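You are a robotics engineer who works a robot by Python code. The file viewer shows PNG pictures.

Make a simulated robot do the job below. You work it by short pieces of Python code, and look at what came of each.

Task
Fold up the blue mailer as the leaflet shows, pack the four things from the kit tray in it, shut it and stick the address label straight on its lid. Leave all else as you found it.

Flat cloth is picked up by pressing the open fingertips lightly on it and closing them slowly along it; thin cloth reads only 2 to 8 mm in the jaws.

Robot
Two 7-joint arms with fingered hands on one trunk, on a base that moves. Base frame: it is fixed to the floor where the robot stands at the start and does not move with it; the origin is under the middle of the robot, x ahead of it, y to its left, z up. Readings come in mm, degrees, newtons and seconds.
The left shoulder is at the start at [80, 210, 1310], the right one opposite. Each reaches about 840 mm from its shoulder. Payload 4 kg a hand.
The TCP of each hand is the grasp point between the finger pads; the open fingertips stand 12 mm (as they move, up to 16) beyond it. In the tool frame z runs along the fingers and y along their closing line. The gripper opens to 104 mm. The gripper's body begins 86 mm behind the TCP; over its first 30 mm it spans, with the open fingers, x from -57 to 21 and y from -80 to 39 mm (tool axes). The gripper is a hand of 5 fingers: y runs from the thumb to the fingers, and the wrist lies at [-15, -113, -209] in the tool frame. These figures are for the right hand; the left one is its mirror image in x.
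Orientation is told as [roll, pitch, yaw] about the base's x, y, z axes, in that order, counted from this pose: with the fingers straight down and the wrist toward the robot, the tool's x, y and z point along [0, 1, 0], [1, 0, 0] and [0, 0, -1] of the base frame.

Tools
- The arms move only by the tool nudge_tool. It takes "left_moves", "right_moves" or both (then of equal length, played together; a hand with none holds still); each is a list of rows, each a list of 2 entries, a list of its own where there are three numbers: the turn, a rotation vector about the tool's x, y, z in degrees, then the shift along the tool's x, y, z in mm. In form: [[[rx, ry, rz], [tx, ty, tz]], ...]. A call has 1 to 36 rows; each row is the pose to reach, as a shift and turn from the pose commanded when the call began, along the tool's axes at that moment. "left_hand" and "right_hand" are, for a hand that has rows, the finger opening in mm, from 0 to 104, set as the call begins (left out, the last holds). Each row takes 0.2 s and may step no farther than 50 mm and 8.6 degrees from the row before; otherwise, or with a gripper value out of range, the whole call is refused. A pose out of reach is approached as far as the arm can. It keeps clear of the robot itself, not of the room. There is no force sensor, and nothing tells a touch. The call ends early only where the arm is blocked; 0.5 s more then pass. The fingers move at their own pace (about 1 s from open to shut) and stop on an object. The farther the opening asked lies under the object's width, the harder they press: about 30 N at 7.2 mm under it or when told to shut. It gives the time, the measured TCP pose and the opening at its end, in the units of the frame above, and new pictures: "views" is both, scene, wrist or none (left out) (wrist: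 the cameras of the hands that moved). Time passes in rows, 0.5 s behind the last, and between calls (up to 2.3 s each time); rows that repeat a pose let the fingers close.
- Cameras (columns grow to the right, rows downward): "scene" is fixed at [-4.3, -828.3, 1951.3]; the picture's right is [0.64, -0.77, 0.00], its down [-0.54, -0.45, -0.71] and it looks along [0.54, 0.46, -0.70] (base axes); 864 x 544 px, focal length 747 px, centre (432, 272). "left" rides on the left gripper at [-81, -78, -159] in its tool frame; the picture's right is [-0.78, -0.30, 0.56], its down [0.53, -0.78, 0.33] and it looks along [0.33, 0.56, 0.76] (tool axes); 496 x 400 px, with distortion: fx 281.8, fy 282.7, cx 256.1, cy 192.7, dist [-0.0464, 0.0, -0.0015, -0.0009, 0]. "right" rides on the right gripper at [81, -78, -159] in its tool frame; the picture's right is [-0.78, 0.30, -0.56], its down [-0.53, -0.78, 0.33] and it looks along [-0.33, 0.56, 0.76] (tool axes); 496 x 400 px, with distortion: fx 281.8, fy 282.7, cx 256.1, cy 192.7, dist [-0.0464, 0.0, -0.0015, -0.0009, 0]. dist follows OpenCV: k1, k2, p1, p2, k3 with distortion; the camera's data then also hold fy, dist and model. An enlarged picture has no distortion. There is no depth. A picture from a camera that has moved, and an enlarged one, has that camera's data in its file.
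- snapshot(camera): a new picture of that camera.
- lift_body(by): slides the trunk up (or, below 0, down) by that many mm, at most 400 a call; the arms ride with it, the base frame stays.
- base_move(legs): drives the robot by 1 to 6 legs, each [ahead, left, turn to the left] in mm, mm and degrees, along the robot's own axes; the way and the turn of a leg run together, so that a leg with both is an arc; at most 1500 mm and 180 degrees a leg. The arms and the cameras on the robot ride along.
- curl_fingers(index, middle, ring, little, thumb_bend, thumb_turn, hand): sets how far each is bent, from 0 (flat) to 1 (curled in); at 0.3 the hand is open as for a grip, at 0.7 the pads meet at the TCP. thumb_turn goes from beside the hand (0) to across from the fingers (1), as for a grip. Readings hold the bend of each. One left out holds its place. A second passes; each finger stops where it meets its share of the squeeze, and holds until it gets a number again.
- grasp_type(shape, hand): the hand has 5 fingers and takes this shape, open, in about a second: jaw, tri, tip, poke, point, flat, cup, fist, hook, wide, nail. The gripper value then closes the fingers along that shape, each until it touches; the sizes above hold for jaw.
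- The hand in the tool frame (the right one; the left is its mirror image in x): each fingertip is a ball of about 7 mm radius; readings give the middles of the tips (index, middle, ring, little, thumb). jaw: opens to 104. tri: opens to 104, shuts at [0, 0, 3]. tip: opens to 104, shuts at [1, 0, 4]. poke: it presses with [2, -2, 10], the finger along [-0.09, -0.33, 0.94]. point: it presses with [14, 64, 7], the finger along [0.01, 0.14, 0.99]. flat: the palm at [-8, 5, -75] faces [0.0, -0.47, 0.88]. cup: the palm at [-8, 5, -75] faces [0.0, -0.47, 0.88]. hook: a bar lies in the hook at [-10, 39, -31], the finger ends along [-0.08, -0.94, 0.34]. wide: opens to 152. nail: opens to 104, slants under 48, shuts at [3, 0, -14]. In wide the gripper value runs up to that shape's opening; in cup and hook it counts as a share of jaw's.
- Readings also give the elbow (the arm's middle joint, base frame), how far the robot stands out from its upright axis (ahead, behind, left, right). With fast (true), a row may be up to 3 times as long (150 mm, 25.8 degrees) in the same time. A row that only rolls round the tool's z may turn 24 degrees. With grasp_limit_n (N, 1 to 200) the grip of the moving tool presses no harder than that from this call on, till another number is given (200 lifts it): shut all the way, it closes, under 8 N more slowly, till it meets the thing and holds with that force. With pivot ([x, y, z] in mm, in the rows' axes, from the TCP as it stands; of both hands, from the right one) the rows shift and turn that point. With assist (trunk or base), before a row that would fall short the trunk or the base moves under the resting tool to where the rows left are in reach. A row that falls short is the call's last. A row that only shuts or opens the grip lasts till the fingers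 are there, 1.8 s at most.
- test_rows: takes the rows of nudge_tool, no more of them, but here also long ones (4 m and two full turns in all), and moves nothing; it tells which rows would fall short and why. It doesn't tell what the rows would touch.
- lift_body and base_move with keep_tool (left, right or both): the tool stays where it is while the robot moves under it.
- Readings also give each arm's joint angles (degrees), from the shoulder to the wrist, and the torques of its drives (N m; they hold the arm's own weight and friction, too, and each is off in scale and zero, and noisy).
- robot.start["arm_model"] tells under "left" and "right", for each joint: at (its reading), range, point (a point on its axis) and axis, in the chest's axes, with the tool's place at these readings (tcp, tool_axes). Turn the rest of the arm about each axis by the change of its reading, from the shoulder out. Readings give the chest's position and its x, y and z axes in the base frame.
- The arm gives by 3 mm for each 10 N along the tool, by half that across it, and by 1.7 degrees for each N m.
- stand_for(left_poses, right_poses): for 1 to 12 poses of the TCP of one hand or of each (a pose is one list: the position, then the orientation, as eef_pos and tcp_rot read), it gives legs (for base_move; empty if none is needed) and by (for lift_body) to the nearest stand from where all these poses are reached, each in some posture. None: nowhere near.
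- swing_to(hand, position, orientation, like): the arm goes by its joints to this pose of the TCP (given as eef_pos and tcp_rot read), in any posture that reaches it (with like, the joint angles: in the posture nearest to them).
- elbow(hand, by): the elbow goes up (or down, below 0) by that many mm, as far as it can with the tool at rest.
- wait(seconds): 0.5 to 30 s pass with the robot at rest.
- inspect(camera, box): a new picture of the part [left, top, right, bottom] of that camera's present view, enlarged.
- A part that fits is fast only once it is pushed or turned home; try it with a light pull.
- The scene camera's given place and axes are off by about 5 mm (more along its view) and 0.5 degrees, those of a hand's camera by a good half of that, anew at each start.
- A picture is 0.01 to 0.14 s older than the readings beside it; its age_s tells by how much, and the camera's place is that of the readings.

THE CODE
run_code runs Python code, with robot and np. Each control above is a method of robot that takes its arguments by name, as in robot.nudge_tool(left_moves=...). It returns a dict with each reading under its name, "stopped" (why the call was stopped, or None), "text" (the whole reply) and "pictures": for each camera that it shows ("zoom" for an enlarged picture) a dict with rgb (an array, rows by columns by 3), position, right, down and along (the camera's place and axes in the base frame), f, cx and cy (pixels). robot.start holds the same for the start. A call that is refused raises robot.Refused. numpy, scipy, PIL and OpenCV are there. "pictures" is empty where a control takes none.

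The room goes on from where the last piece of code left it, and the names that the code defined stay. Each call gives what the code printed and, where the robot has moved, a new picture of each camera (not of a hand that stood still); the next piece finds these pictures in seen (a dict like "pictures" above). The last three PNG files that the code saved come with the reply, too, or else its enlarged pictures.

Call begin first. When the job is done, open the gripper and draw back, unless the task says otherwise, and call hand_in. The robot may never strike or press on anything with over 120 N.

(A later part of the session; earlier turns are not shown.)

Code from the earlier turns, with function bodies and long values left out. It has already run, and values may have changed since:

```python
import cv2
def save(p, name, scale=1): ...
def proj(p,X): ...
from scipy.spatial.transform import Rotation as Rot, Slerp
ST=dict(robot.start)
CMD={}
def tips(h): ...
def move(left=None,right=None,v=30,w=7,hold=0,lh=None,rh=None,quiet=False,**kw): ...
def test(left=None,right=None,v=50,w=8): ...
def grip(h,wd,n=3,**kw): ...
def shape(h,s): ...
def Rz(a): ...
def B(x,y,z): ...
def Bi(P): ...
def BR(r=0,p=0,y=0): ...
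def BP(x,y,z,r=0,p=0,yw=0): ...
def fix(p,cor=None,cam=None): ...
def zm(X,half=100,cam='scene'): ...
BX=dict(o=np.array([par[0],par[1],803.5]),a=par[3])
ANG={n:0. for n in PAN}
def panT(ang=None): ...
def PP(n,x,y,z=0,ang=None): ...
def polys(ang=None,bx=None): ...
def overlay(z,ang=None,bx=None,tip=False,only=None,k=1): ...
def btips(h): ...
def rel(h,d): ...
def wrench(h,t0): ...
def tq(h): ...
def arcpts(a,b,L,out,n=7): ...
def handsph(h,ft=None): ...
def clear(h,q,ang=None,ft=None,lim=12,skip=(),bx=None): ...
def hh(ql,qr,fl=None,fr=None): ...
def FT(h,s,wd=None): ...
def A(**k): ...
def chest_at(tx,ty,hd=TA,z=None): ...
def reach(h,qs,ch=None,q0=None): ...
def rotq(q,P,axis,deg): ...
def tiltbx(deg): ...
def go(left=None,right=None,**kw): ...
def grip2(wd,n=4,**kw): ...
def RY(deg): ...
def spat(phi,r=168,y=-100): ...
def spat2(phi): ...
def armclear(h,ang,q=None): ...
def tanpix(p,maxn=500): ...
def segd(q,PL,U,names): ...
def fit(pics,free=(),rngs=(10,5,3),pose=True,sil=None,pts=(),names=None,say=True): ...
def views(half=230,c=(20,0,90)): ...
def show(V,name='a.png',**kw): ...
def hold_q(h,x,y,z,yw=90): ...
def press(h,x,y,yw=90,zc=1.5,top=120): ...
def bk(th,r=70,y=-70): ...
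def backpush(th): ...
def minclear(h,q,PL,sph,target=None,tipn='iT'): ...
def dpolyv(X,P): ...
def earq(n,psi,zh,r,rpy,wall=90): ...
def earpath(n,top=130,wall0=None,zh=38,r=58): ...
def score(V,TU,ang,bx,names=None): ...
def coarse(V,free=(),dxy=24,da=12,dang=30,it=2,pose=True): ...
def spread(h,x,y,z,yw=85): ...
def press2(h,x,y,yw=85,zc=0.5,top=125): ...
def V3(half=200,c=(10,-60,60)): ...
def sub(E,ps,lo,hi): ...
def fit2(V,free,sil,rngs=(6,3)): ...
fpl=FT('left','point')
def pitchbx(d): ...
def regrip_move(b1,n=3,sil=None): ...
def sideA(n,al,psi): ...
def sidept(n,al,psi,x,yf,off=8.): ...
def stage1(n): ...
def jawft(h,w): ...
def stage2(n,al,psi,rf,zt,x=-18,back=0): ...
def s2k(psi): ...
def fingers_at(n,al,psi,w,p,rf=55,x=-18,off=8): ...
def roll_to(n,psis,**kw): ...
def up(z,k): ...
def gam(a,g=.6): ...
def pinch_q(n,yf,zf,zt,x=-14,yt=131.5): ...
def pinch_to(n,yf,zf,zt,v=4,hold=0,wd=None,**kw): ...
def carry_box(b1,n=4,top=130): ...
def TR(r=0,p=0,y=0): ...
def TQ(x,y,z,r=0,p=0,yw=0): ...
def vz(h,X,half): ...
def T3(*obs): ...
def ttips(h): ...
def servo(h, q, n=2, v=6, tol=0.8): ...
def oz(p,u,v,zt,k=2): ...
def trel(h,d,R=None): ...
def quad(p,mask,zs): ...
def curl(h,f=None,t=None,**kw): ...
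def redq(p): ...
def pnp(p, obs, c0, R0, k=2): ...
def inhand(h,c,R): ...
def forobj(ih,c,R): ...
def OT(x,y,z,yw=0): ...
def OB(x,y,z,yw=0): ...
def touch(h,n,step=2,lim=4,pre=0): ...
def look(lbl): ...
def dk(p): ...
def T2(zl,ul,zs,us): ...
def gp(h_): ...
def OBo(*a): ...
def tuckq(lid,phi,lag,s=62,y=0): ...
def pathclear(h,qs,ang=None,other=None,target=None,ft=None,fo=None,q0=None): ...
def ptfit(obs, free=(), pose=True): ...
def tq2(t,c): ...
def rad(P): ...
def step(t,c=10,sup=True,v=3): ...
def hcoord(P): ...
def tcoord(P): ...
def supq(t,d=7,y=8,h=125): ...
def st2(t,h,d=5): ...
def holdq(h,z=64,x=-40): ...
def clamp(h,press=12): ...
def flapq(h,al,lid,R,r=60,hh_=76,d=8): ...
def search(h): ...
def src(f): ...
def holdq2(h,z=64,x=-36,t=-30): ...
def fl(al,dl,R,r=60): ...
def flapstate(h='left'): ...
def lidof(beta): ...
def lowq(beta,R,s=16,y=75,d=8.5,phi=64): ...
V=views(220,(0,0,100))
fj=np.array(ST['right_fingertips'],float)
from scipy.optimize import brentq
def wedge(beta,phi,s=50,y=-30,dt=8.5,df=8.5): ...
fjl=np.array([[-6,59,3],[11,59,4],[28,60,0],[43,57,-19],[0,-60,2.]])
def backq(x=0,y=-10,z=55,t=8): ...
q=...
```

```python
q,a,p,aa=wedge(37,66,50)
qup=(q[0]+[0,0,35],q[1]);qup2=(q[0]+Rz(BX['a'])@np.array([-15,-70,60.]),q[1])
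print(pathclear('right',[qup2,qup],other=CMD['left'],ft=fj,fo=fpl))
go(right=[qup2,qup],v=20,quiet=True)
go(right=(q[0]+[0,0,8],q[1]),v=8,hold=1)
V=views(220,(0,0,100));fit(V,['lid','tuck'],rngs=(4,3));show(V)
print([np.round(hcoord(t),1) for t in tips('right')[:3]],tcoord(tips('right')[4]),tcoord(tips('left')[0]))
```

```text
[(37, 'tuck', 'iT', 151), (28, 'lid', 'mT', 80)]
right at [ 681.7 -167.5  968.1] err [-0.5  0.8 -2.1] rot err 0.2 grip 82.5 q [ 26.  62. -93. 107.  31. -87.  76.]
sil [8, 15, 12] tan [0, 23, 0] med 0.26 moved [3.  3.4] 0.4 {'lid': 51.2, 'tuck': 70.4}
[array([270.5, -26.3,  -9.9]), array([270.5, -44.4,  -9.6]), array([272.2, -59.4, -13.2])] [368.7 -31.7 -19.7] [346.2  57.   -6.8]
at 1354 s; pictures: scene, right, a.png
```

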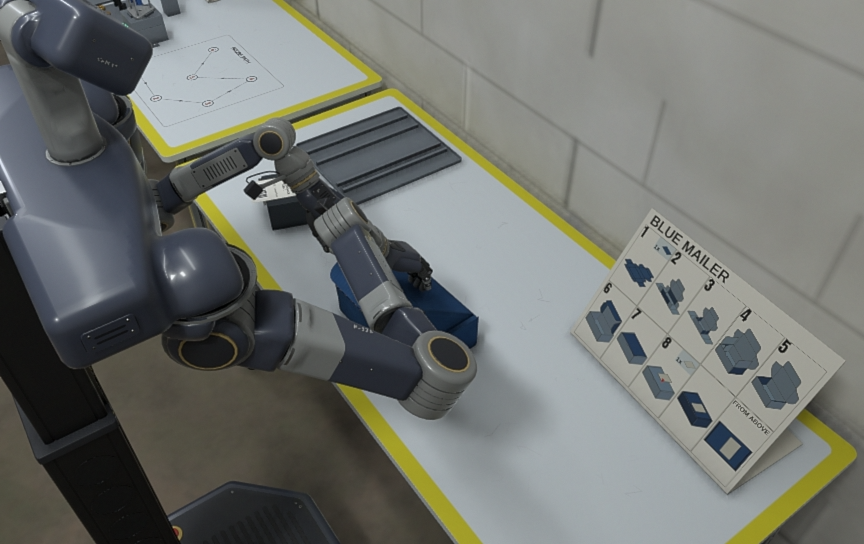

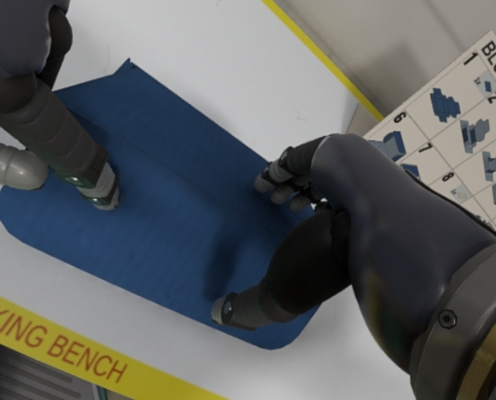

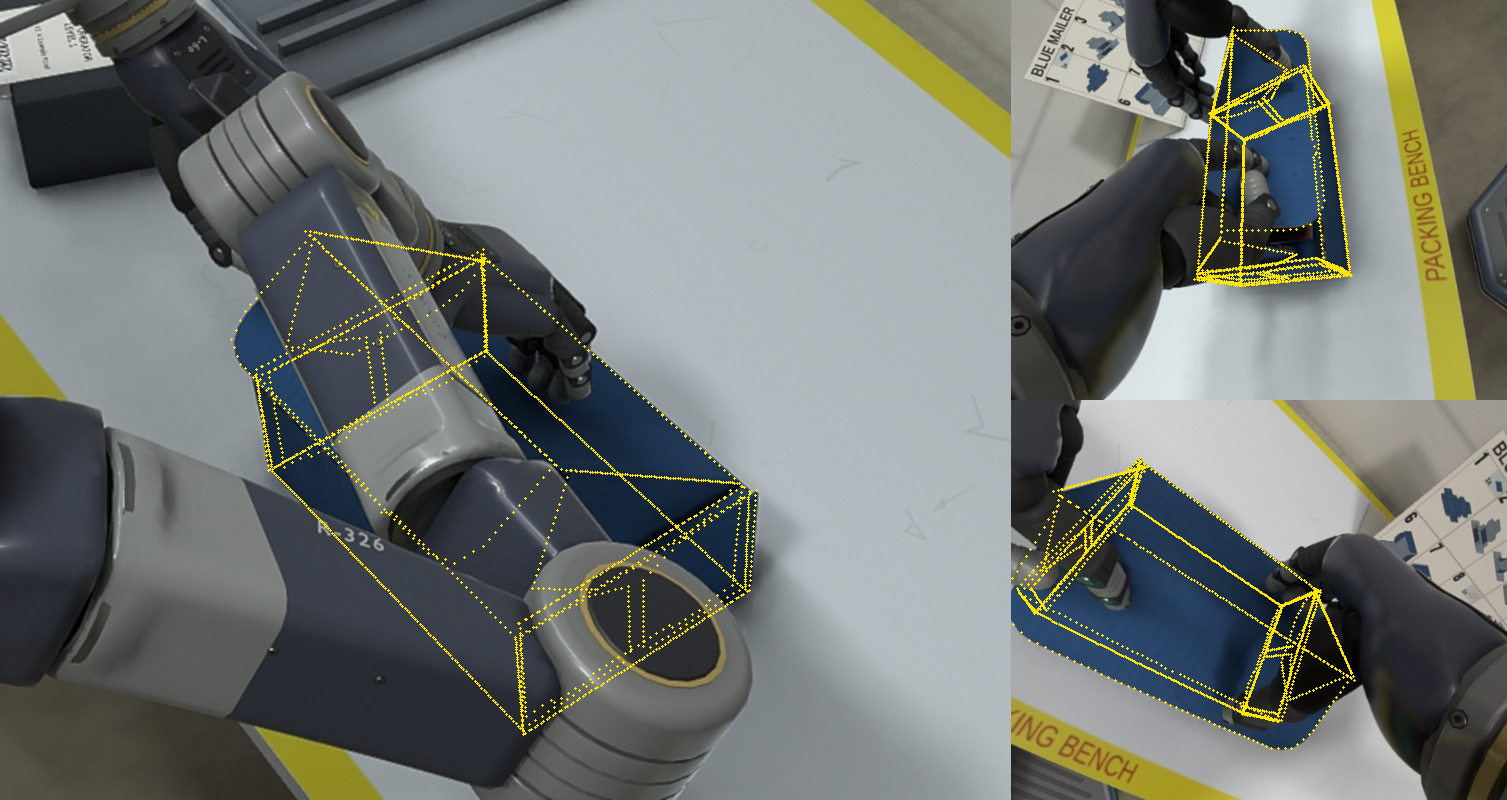

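```python
move(right=rel('right',[0,0,-5]),v=3,quiet=True)
q1=rel('left',[0,10,25]);q2=BP(20,190,215,0,0,-80)
print(pathclear('left',[q1,q2],other=CMD['right'],ft=fpl,fo=fj))
go(left=q1,v=6,quiet=True);go(left=q2,v=25,quiet=True)
shape('left','jaw');grip('left',104,3);fjl=np.array(ST['left_fingertips'],float);print(np.round(fjl,1))
V=views(220,(0,0,100));ANG['tuck']=64;fit(V,['lid','tuck'],rngs=(6,4,3));show(V)
print([np.round(hcoord(t),1) for t in tips('right')[:3]],tcoord(tips('right')[4]))
qs=[backq(8,70,170,3),backq(10,-5,125,3),backq(9,-10,64,3)]
print(pathclear('left',qs,other=CMD['right'],ft=fjl,fo=fj),reach('left',qs),test(left=qs)[:200])
```

```text
[(1, 'tuck', 'iT', 51), (13, 'tuck', 'iT', 59)]
[[ -6.5  57.9   3.1]
 [ 10.7  58.5   4.7]
 [ 27.5  58.9  -0.3]
 [ 42.6  56.3 -18.2]
 [ -0.2 -58.6   1.7]]
sil [8, 21, 16] tan [23, 54, 0] med 0.28 moved [-0.6 -1.5] 0.8 {'lid': 50.7, 'tuck': 62.5}
[array([267.8, -23.7,  -7.6]), array([268. , -41.8,  -7.2]), array([269.8, -56.8, -10.6])] [372.2 -27.9  -8.2]
[(63, 'lfL', 'iT', 80), (35, 'lid', 'iT', 69), (11, 'back', 't', 62)] [(0.0, 30, 49), (0.0, 36, 38), (0.0, 25, 27)] every row is in reach
left fingertips at the last pose, as now bent (base frame): [[822.0, -233.0, 864.0], [838.0, -236.0, 862.0], [854.0, -239.0, 865.0], [872.0, -238.0, 882.0], [844.0, -118.0, 865.0
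at 1363 s; pictures: scene, right, left, a.png
```

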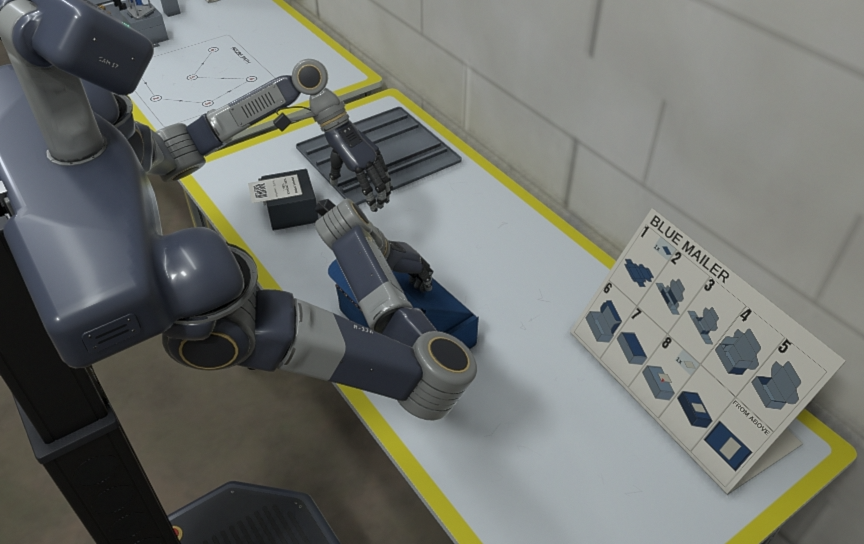

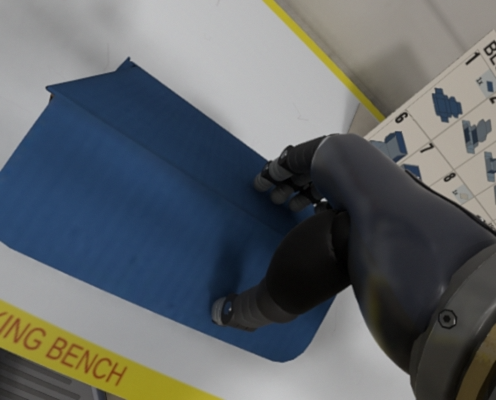

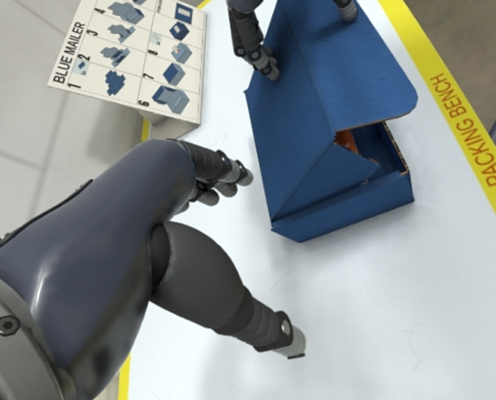

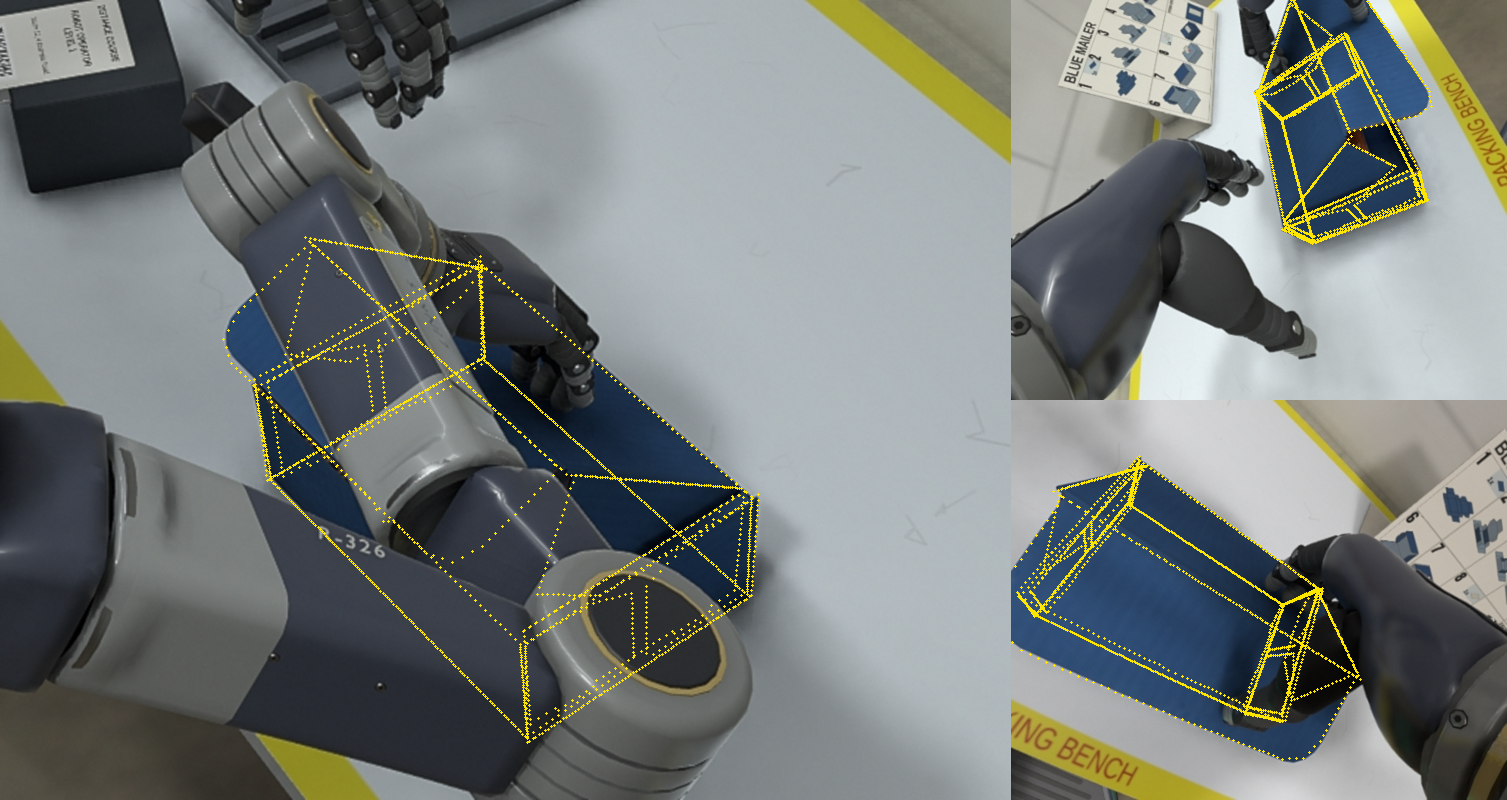

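```python
go(left=qs[:2],v=20,quiet=True);go(left=qs[2],v=10,hold=1)
V=views(220,(0,0,100));fit(V,['lid','tuck'],rngs=(5,3));show(V)
print(btips('left'))
print([np.round(hcoord(t),1) for t in tips('right')[:3]],tcoord(tips('right')[4]))
```

```text
left at [ 835.2 -176.1  866.5] err [ 1.7  0.3 -1. ] rot err 0.2 grip 96.3 q [  2.  59. -54.  29.  82. -66. -73.]
sil [8, 0, 16] tan [23, 0, 0] med 0.25 moved [-0.2  0.8] -0.6 {'lid': 50.5, 'tuck': 62.6}
[[ 99.9 -67.3  60.2]
 [116.9 -66.8  57.6]
 [134.  -66.2  61.7]
 [149.9 -62.7  78.7]
 [ 99.1  49.4  61.4]]
[array([267.4, -25.1,  -7.6]), array([267.4, -43.2,  -7.3]), array([269.2, -58.2, -10.9])] [372.2 -30.5  -7.6]
at 1371 s; pictures: scene, left, a.png
```

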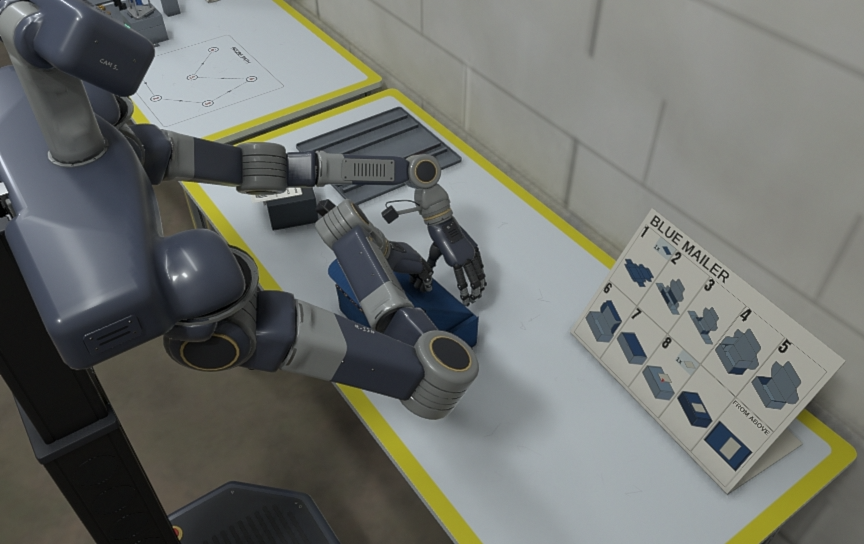

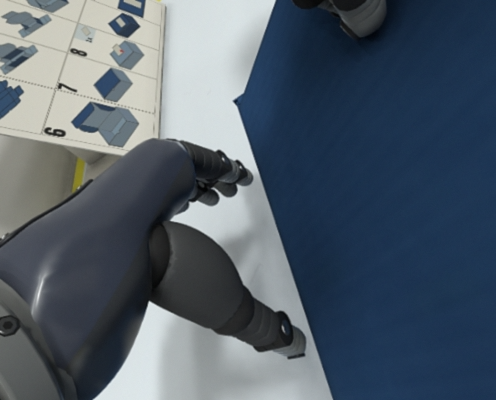

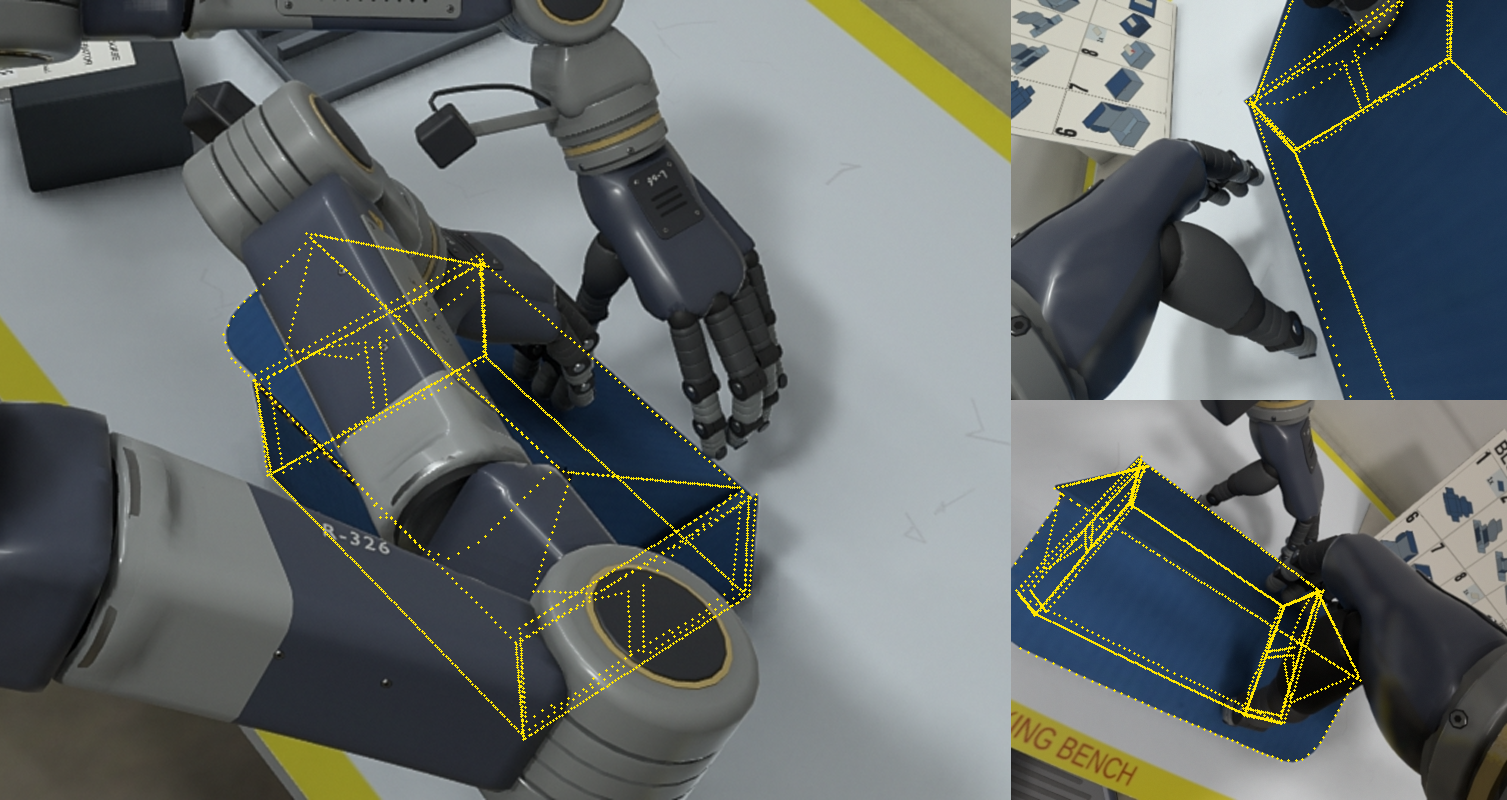

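```python
move(left=rel('left',[-12,0,0]),v=4,hold=1,quiet=True);print(btips('left')[[0,4]])
off=np.array([0,0,2.])
qs=[wedge(b,ph,s,dt=7.5,df=7.5)[0] for b,ph,s in[(38,68,54),(38,76,53),(37.5,84,52),(37,92,51)]]
go(right=[(q[0]+off,q[1]) for q in qs],v=4,w=2,hold=2)
ANG.update(lid=lidof(37),tuck=90)
V=views(220,(0,0,100));coarse(V,['lid','tuck'],pose=False,dang=6);fit(V,['lid','tuck'],rngs=(5,3));show(V)
print(btips('left')[[0,4]]);print([np.round(hcoord(t),1) for t in tips('right')[:3]],tcoord(tips('right')[4]))
```

```text
[[ 88.4 -67.3  60.1]
 [ 87.7  49.4  61.9]]
right at [ 696.9 -169.6  948.8] err [-0.3 -0.5  0.4] rot err 0.4 grip 79.6 q [ 27.  61. -98. 105.  22. -82.  79.]
sil [6, 0, 16] tan [58, 0, 0] med 0.26 moved [-1. -2.] -0.2 {'lid': 54.1, 'tuck': 89.8}
[[ 89.1 -65.3  60.6]
 [ 88.2  52.3  61.9]]
[array([247.1, -21.8, -13.3]), array([246.9, -39.9, -13.1]), array([248.5, -54.9, -16.7])] [358.3 -29.   -9.5]
at 1377 s; pictures: scene, right, left, a.png
```

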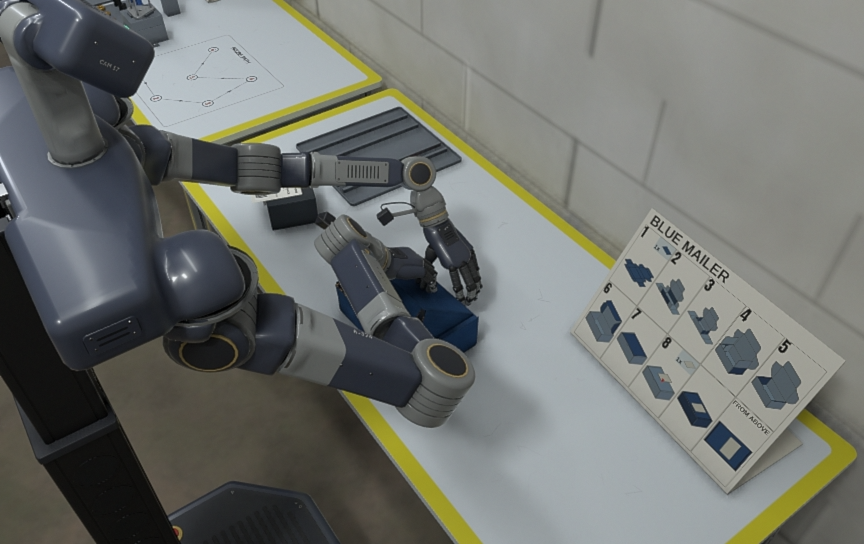

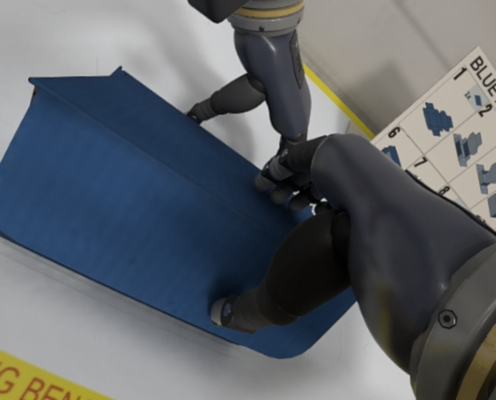

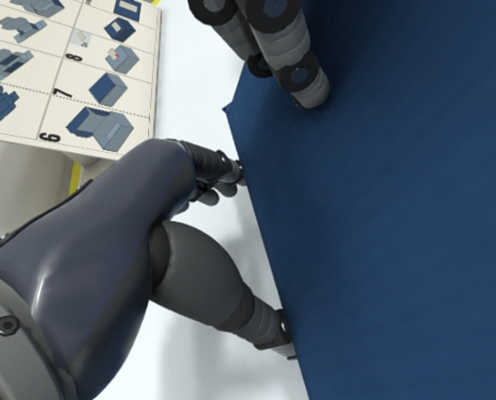

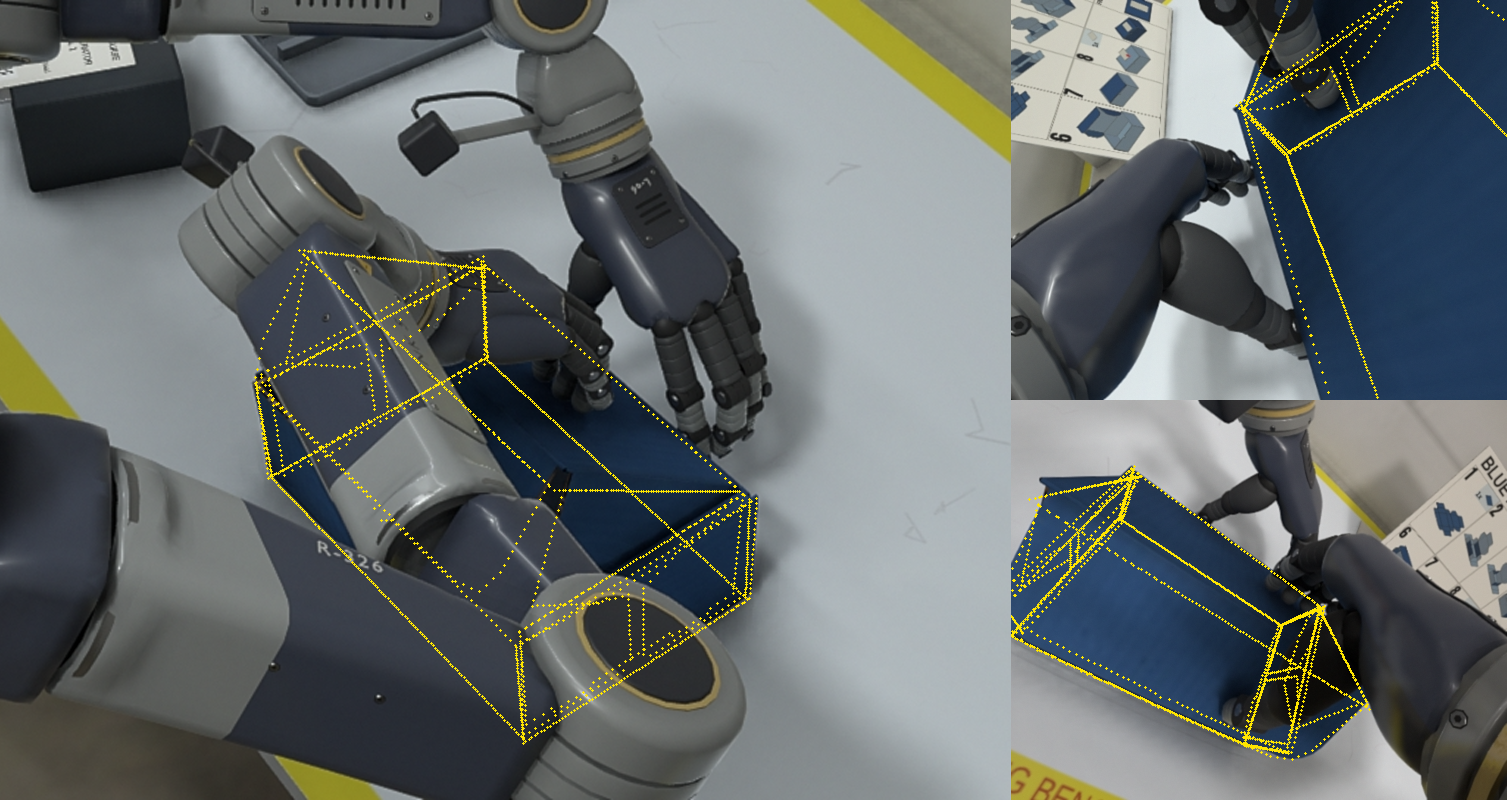

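```python
ptfit([(V[2],1,'lid',315,112,29,77),(V[0],800/544,'lid',315,-112,568+130,468)],['lid'],pose=False)
fit(V,['lid','tuck'],rngs=(4,3),pose=False);show(V)
print([np.round(hcoord(t),1) for t in tips('right')[:3]],tcoord(tips('right')[4]),180-ANG['back']-ANG['lid'],PP('tuck',391,0,0),PP('front',-160.5,50,0))
```

```text
res [ 0.3 -1.3 -0.9  0.6] moved [ 0. -0.] 0.0 {'lid': 49.3}
sil [6, 0, 15] tan [58, 0, 1] med 0.29 moved [0. 0.] 0.0 {'lid': 53.4, 'tuck': 88.4}
[array([247.3, -21.8, -12.3]), array([247. , -39.9, -12.1]), array([248.7, -54.9, -15.7])] [360.4 -29.   -7.9] 35.43946070361585 [-94.6   0.  111.9] [-82.1  50.3  82.4]
at 1377 s; pictures: a.png
```

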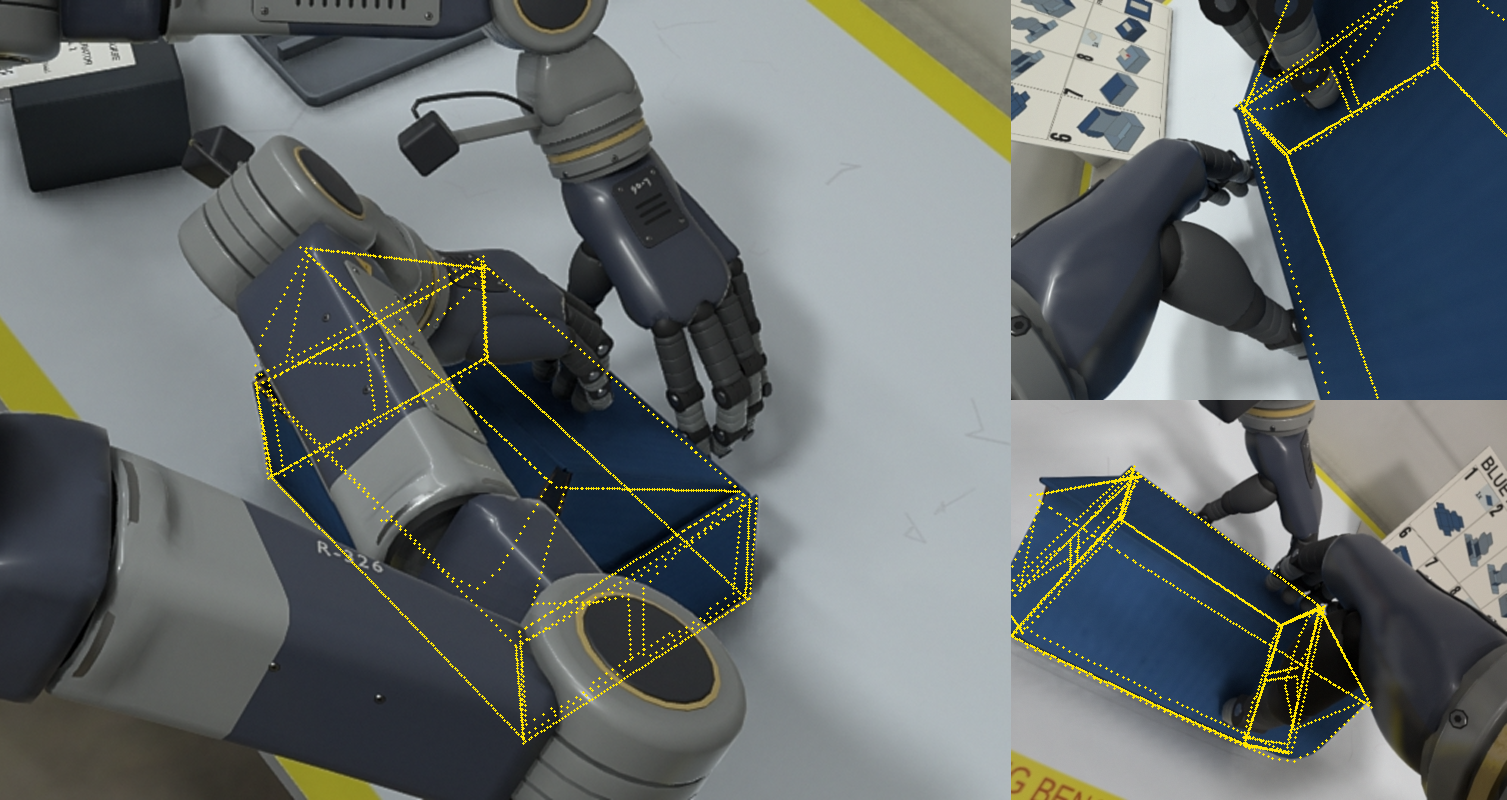

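```python
def tuckfrom(p,uv):
    q=fix(p);uv=np.array(uv,float)
    def f(ph):
        a=A(tuck=ph);U=proj(q,[B(*PP('tuck',391,y,0,a)) for y in(-40,40)]);d=U[1]-U[0];d/=np.linalg.norm(d)
        return d[0]*(uv-U[0])[1]-d[1]*(uv-U[0])[0]
    return brentq(f,60,125)
ptfit([(V[2],1,'lid',315,112,29,77),(V[0],800/544,'lid',315,-112,568+130,468)],['lid'],pose=False)
ANG['tuck']=tuckfrom(V[2],(130,297));print(ANG['tuck'])
print([np.round(hcoord(t),1) for t in tips('right')[:3]],tcoord(tips('right')[4]),180-ANG['back']-ANG['lid'],PP('tuck',391,0,0),PP('front',-160.5,50,0))
save(np.hstack([gam(up(V[2]['rgb'],2)) if False else cv2.resize(V[2]['rgb'],None,fx=1.6,fy=1.6),overlay(V[2],k=1.6)]),'a.png')
```

```text
res [ 0.3 -1.3 -0.9  0.6] moved [ 0. -0.] 0.0 {'lid': 49.3}
85.47457158620652
[array([248. , -21.8,  -6.2]), array([247.7, -39.9,  -6.1]), array([249.6, -54.9,  -9.5])] [372.  -29.   -1.2] 39.50984199249906 [-95.    0.  126.6] [-82.1  50.3  82.4]
at 1377 s; pictures: a.png
```

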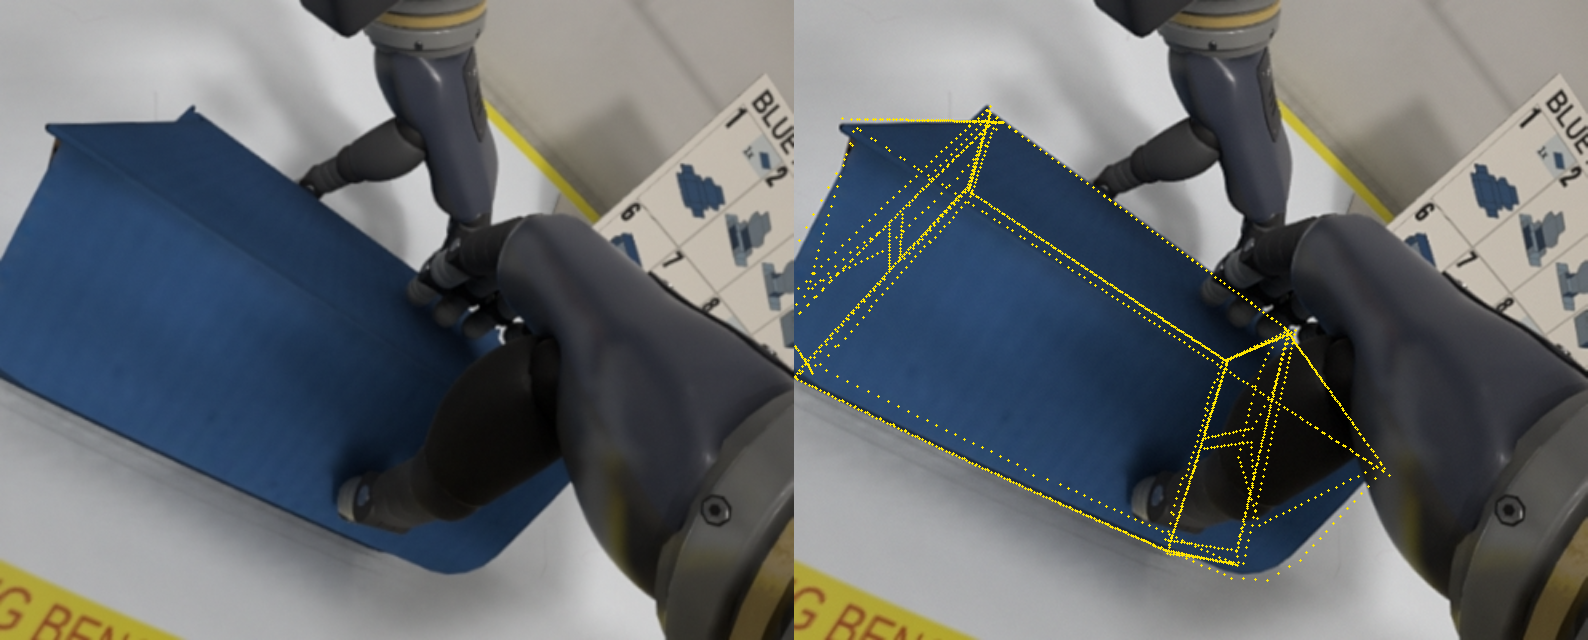

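```python
qs=[wedge(b,ph,s,dt=7.5,df=7.5)[0] for b,ph,s in[(36,97,50),(34,101,49),(32,104,48)]]
go(right=[(q[0]+off,q[1]) for q in qs],v=3,w=2,hold=2)
ANG.update(lid=lidof(34),tuck=103)
V=views(220,(0,0,100))
print(btips('left')[[0,4]]);print([np.round(hcoord(t),1) for t in tips('right')[:3]],tcoord(tips('right')[4]))
save(np.hstack([cv2.resize(V[2]['rgb'],None,fx=1.6,fy=1.6),overlay(V[2],k=1.6)]),'a.png')
z=zm(B(-80,0,90),70,'right');save(z,'b.png')
```

```text
right at [ 701.8 -172.6  934.4] err [ 0.6 -0.7  0.6] rot err 0.1 grip 83.4 q [  28.   59. -102.  104.   16.  -79.   82.]
[[ 89.5 -65.2  60.5]
 [ 87.2  52.5  62.9]]
[array([235.8, -24.1,  -7.7]), array([235.6, -42.2,  -7.4]), array([239.9, -57.5, -10. ])] [367.5 -29.7  -6.2]
at 1380 s; pictures: scene, right, left, a.png, b.png
```

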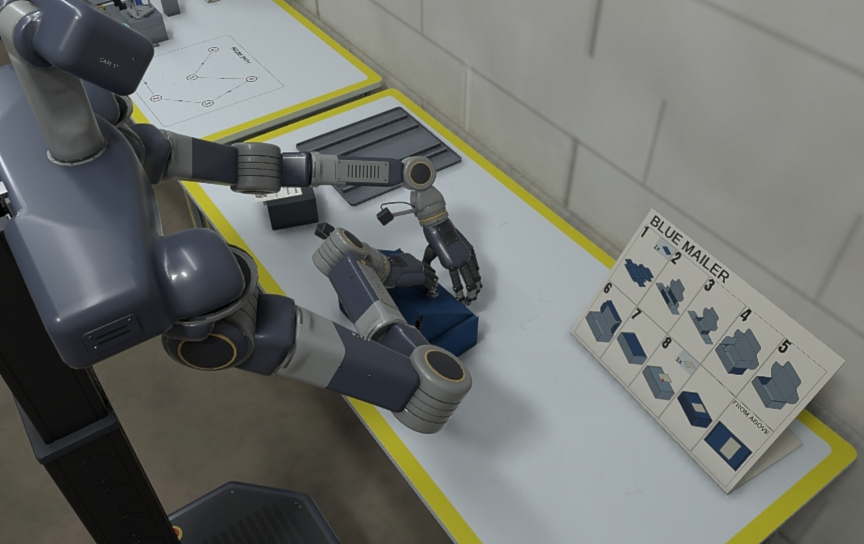

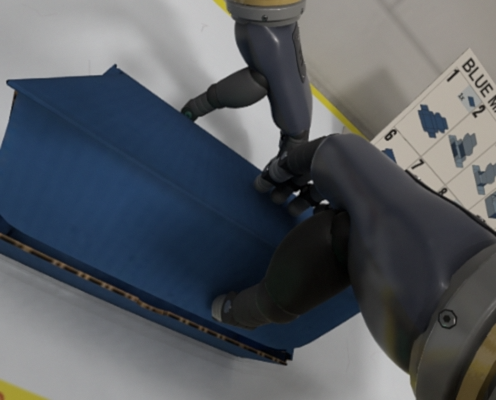

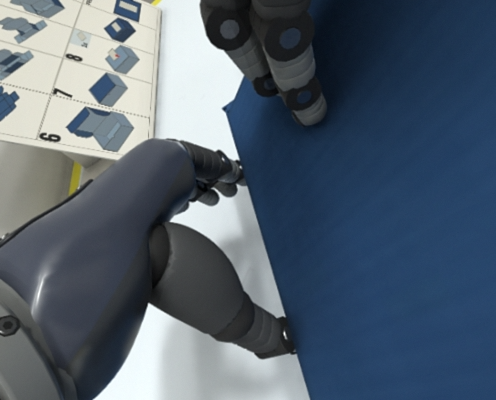

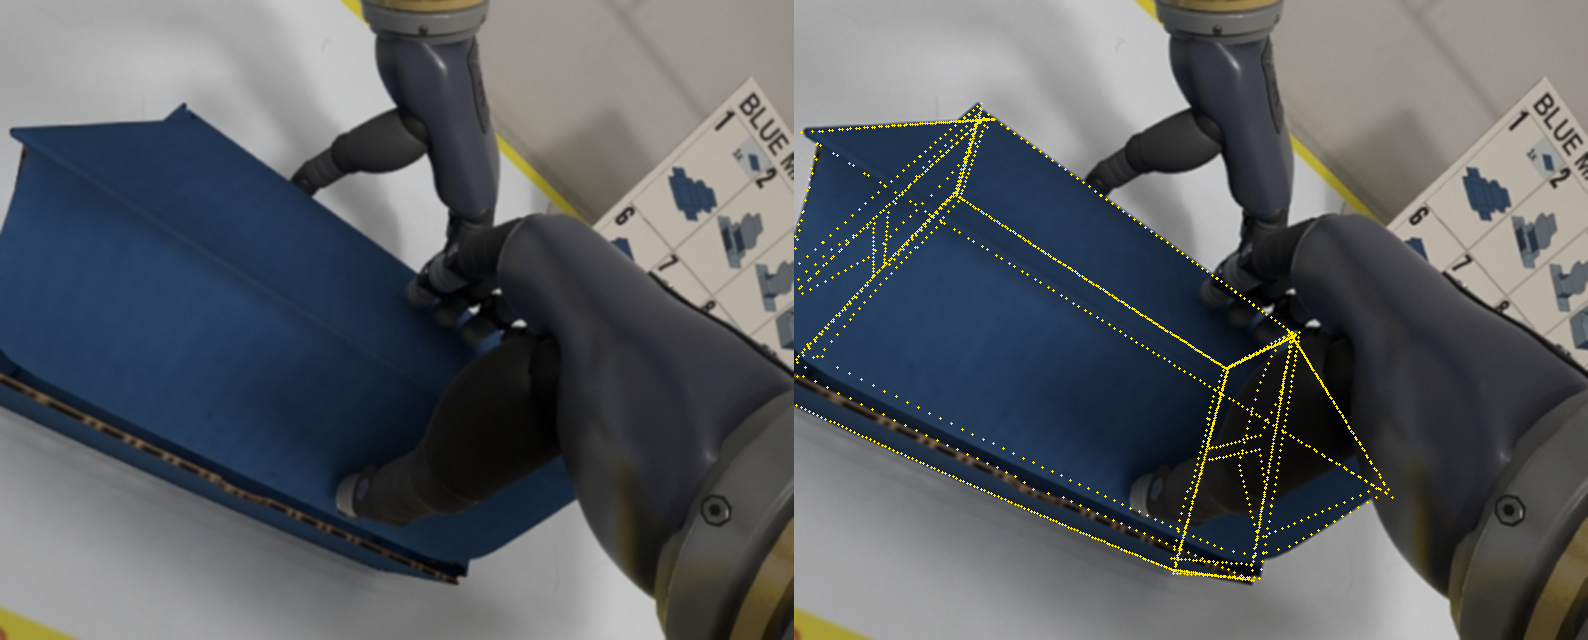

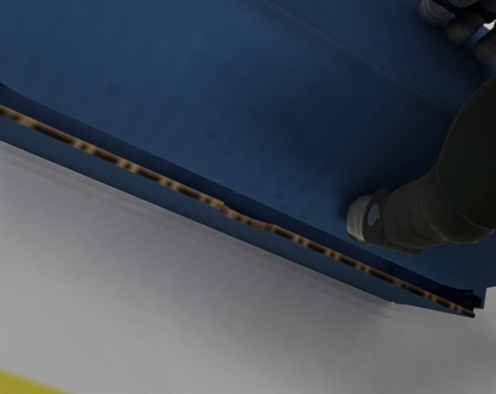

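```python
qs=[wedge(b,ph,s,dt=7.5,df=7.5)[0] for b,ph,s in[(31,107,47),(28,107.5,46)]]
go(right=[(q[0]+off,q[1]) for q in qs],v=2,w=2,hold=2)
ANG.update(lid=lidof(30),tuck=105)
V=views(220,(0,0,100))
print(btips('left')[[0,4]]);print([np.round(hcoord(t),1) for t in tips('right')[:3]],tcoord(tips('right')[4]),PP('tuck',391,0,0),btips('right')[4])
save(np.hstack([cv2.resize(V[2]['rgb'],None,fx=1.6,fy=1.6),overlay(V[2],k=1.6)]),'a.png')
```

```text
right at [ 701.6 -171.7  927.1] err [-0.2  0.3  1.2] rot err 0.4 grip 85.0 q [  29.   57. -104.  104.   11.  -78.   84.]
[[ 89.1 -65.3  60.5]
 [ 87.5  49.5  62.5]]
[array([231.7, -23.6,  -6.5]), array([232.8, -40.4,  -6.6]), array([238.8, -56.7,  -8.3])] [365.2 -29.1  -6.1] [-76.2   0.   86.8] [-74.9 -29.1 115.1]
at 1385 s; pictures: scene, right, a.png
```

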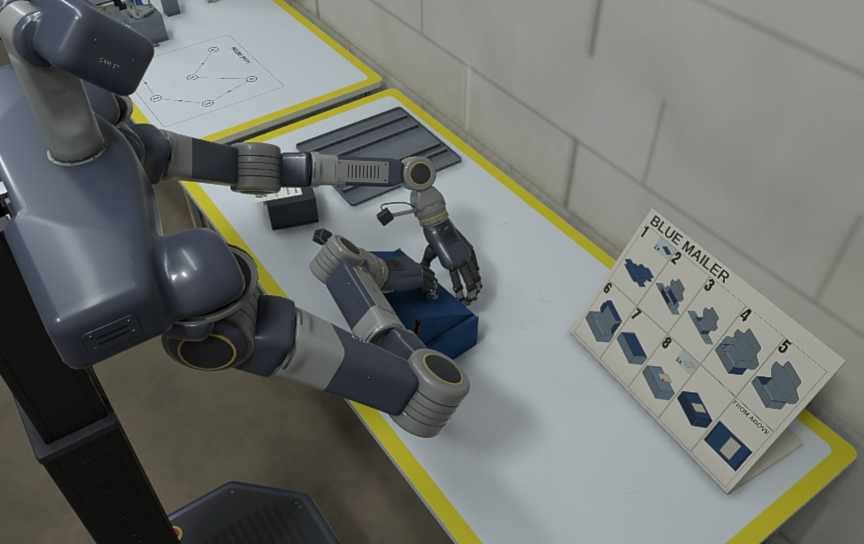

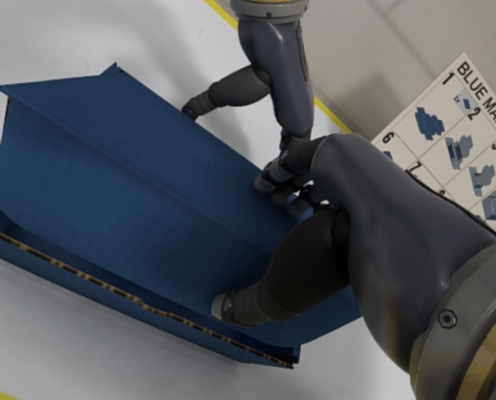

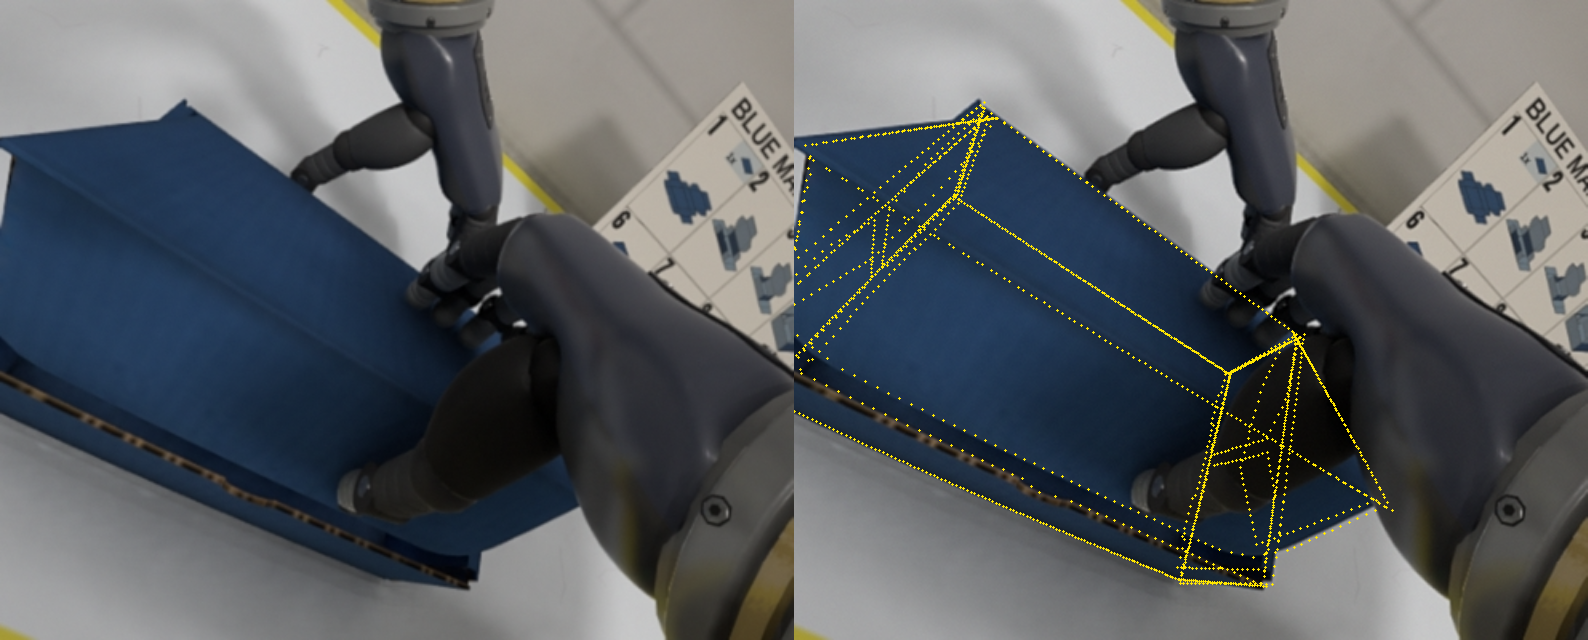

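```python
t0R=tq('right')
qs=[wedge(b,ph,s,dt=7.5,df=7.5)[0] for b,ph,s in[(25,107,46),(21,105,45)]]
print([np.round(Bi(q[0]+off+q[1]@fj[4]),1) for q in qs])
go(right=[(q[0]+off,q[1]) for q in qs],v=2.5,w=2,hold=2)
ANG.update(lid=lidof(23.5),tuck=104)
V=views(220,(0,0,100))
print(btips('left')[[0,4]]);print([np.round(hcoord(t),1) for t in tips('right')[:3]],tcoord(tips('right')[4]),PP('tuck',391,0,0),btips('right')[4],wrench('right',t0R))
save(np.hstack([cv2.resize(V[2]['rgb'],None,fx=1.6,fy=1.6),overlay(V[2],k=1.6)]),'a.png')
```

```text
[array([-76.5, -30.2, 105.9]), array([-79.1, -30.2,  96.5])]
right at [ 695.9 -169.9  914.8] err [-0.5  0.9  0.8] rot err 0.3 grip 80.1 q [  30.   55. -111.  105.   -1.  -78.   90.]
[[ 89.3 -65.3  60.4]
 [ 87.5  49.5  62.4]]
[array([233.6, -22.8,  -8. ]), array([234.3, -40.2,  -8.2]), array([240.8, -56.1,  -7.4])] [366.6 -29.7  -8.6] [-76.9   0.   69.6] [-81.1 -29.7  97. ] [ 1.2 -0.5 -0. ]
at 1390 s; pictures: scene, right, a.png
```

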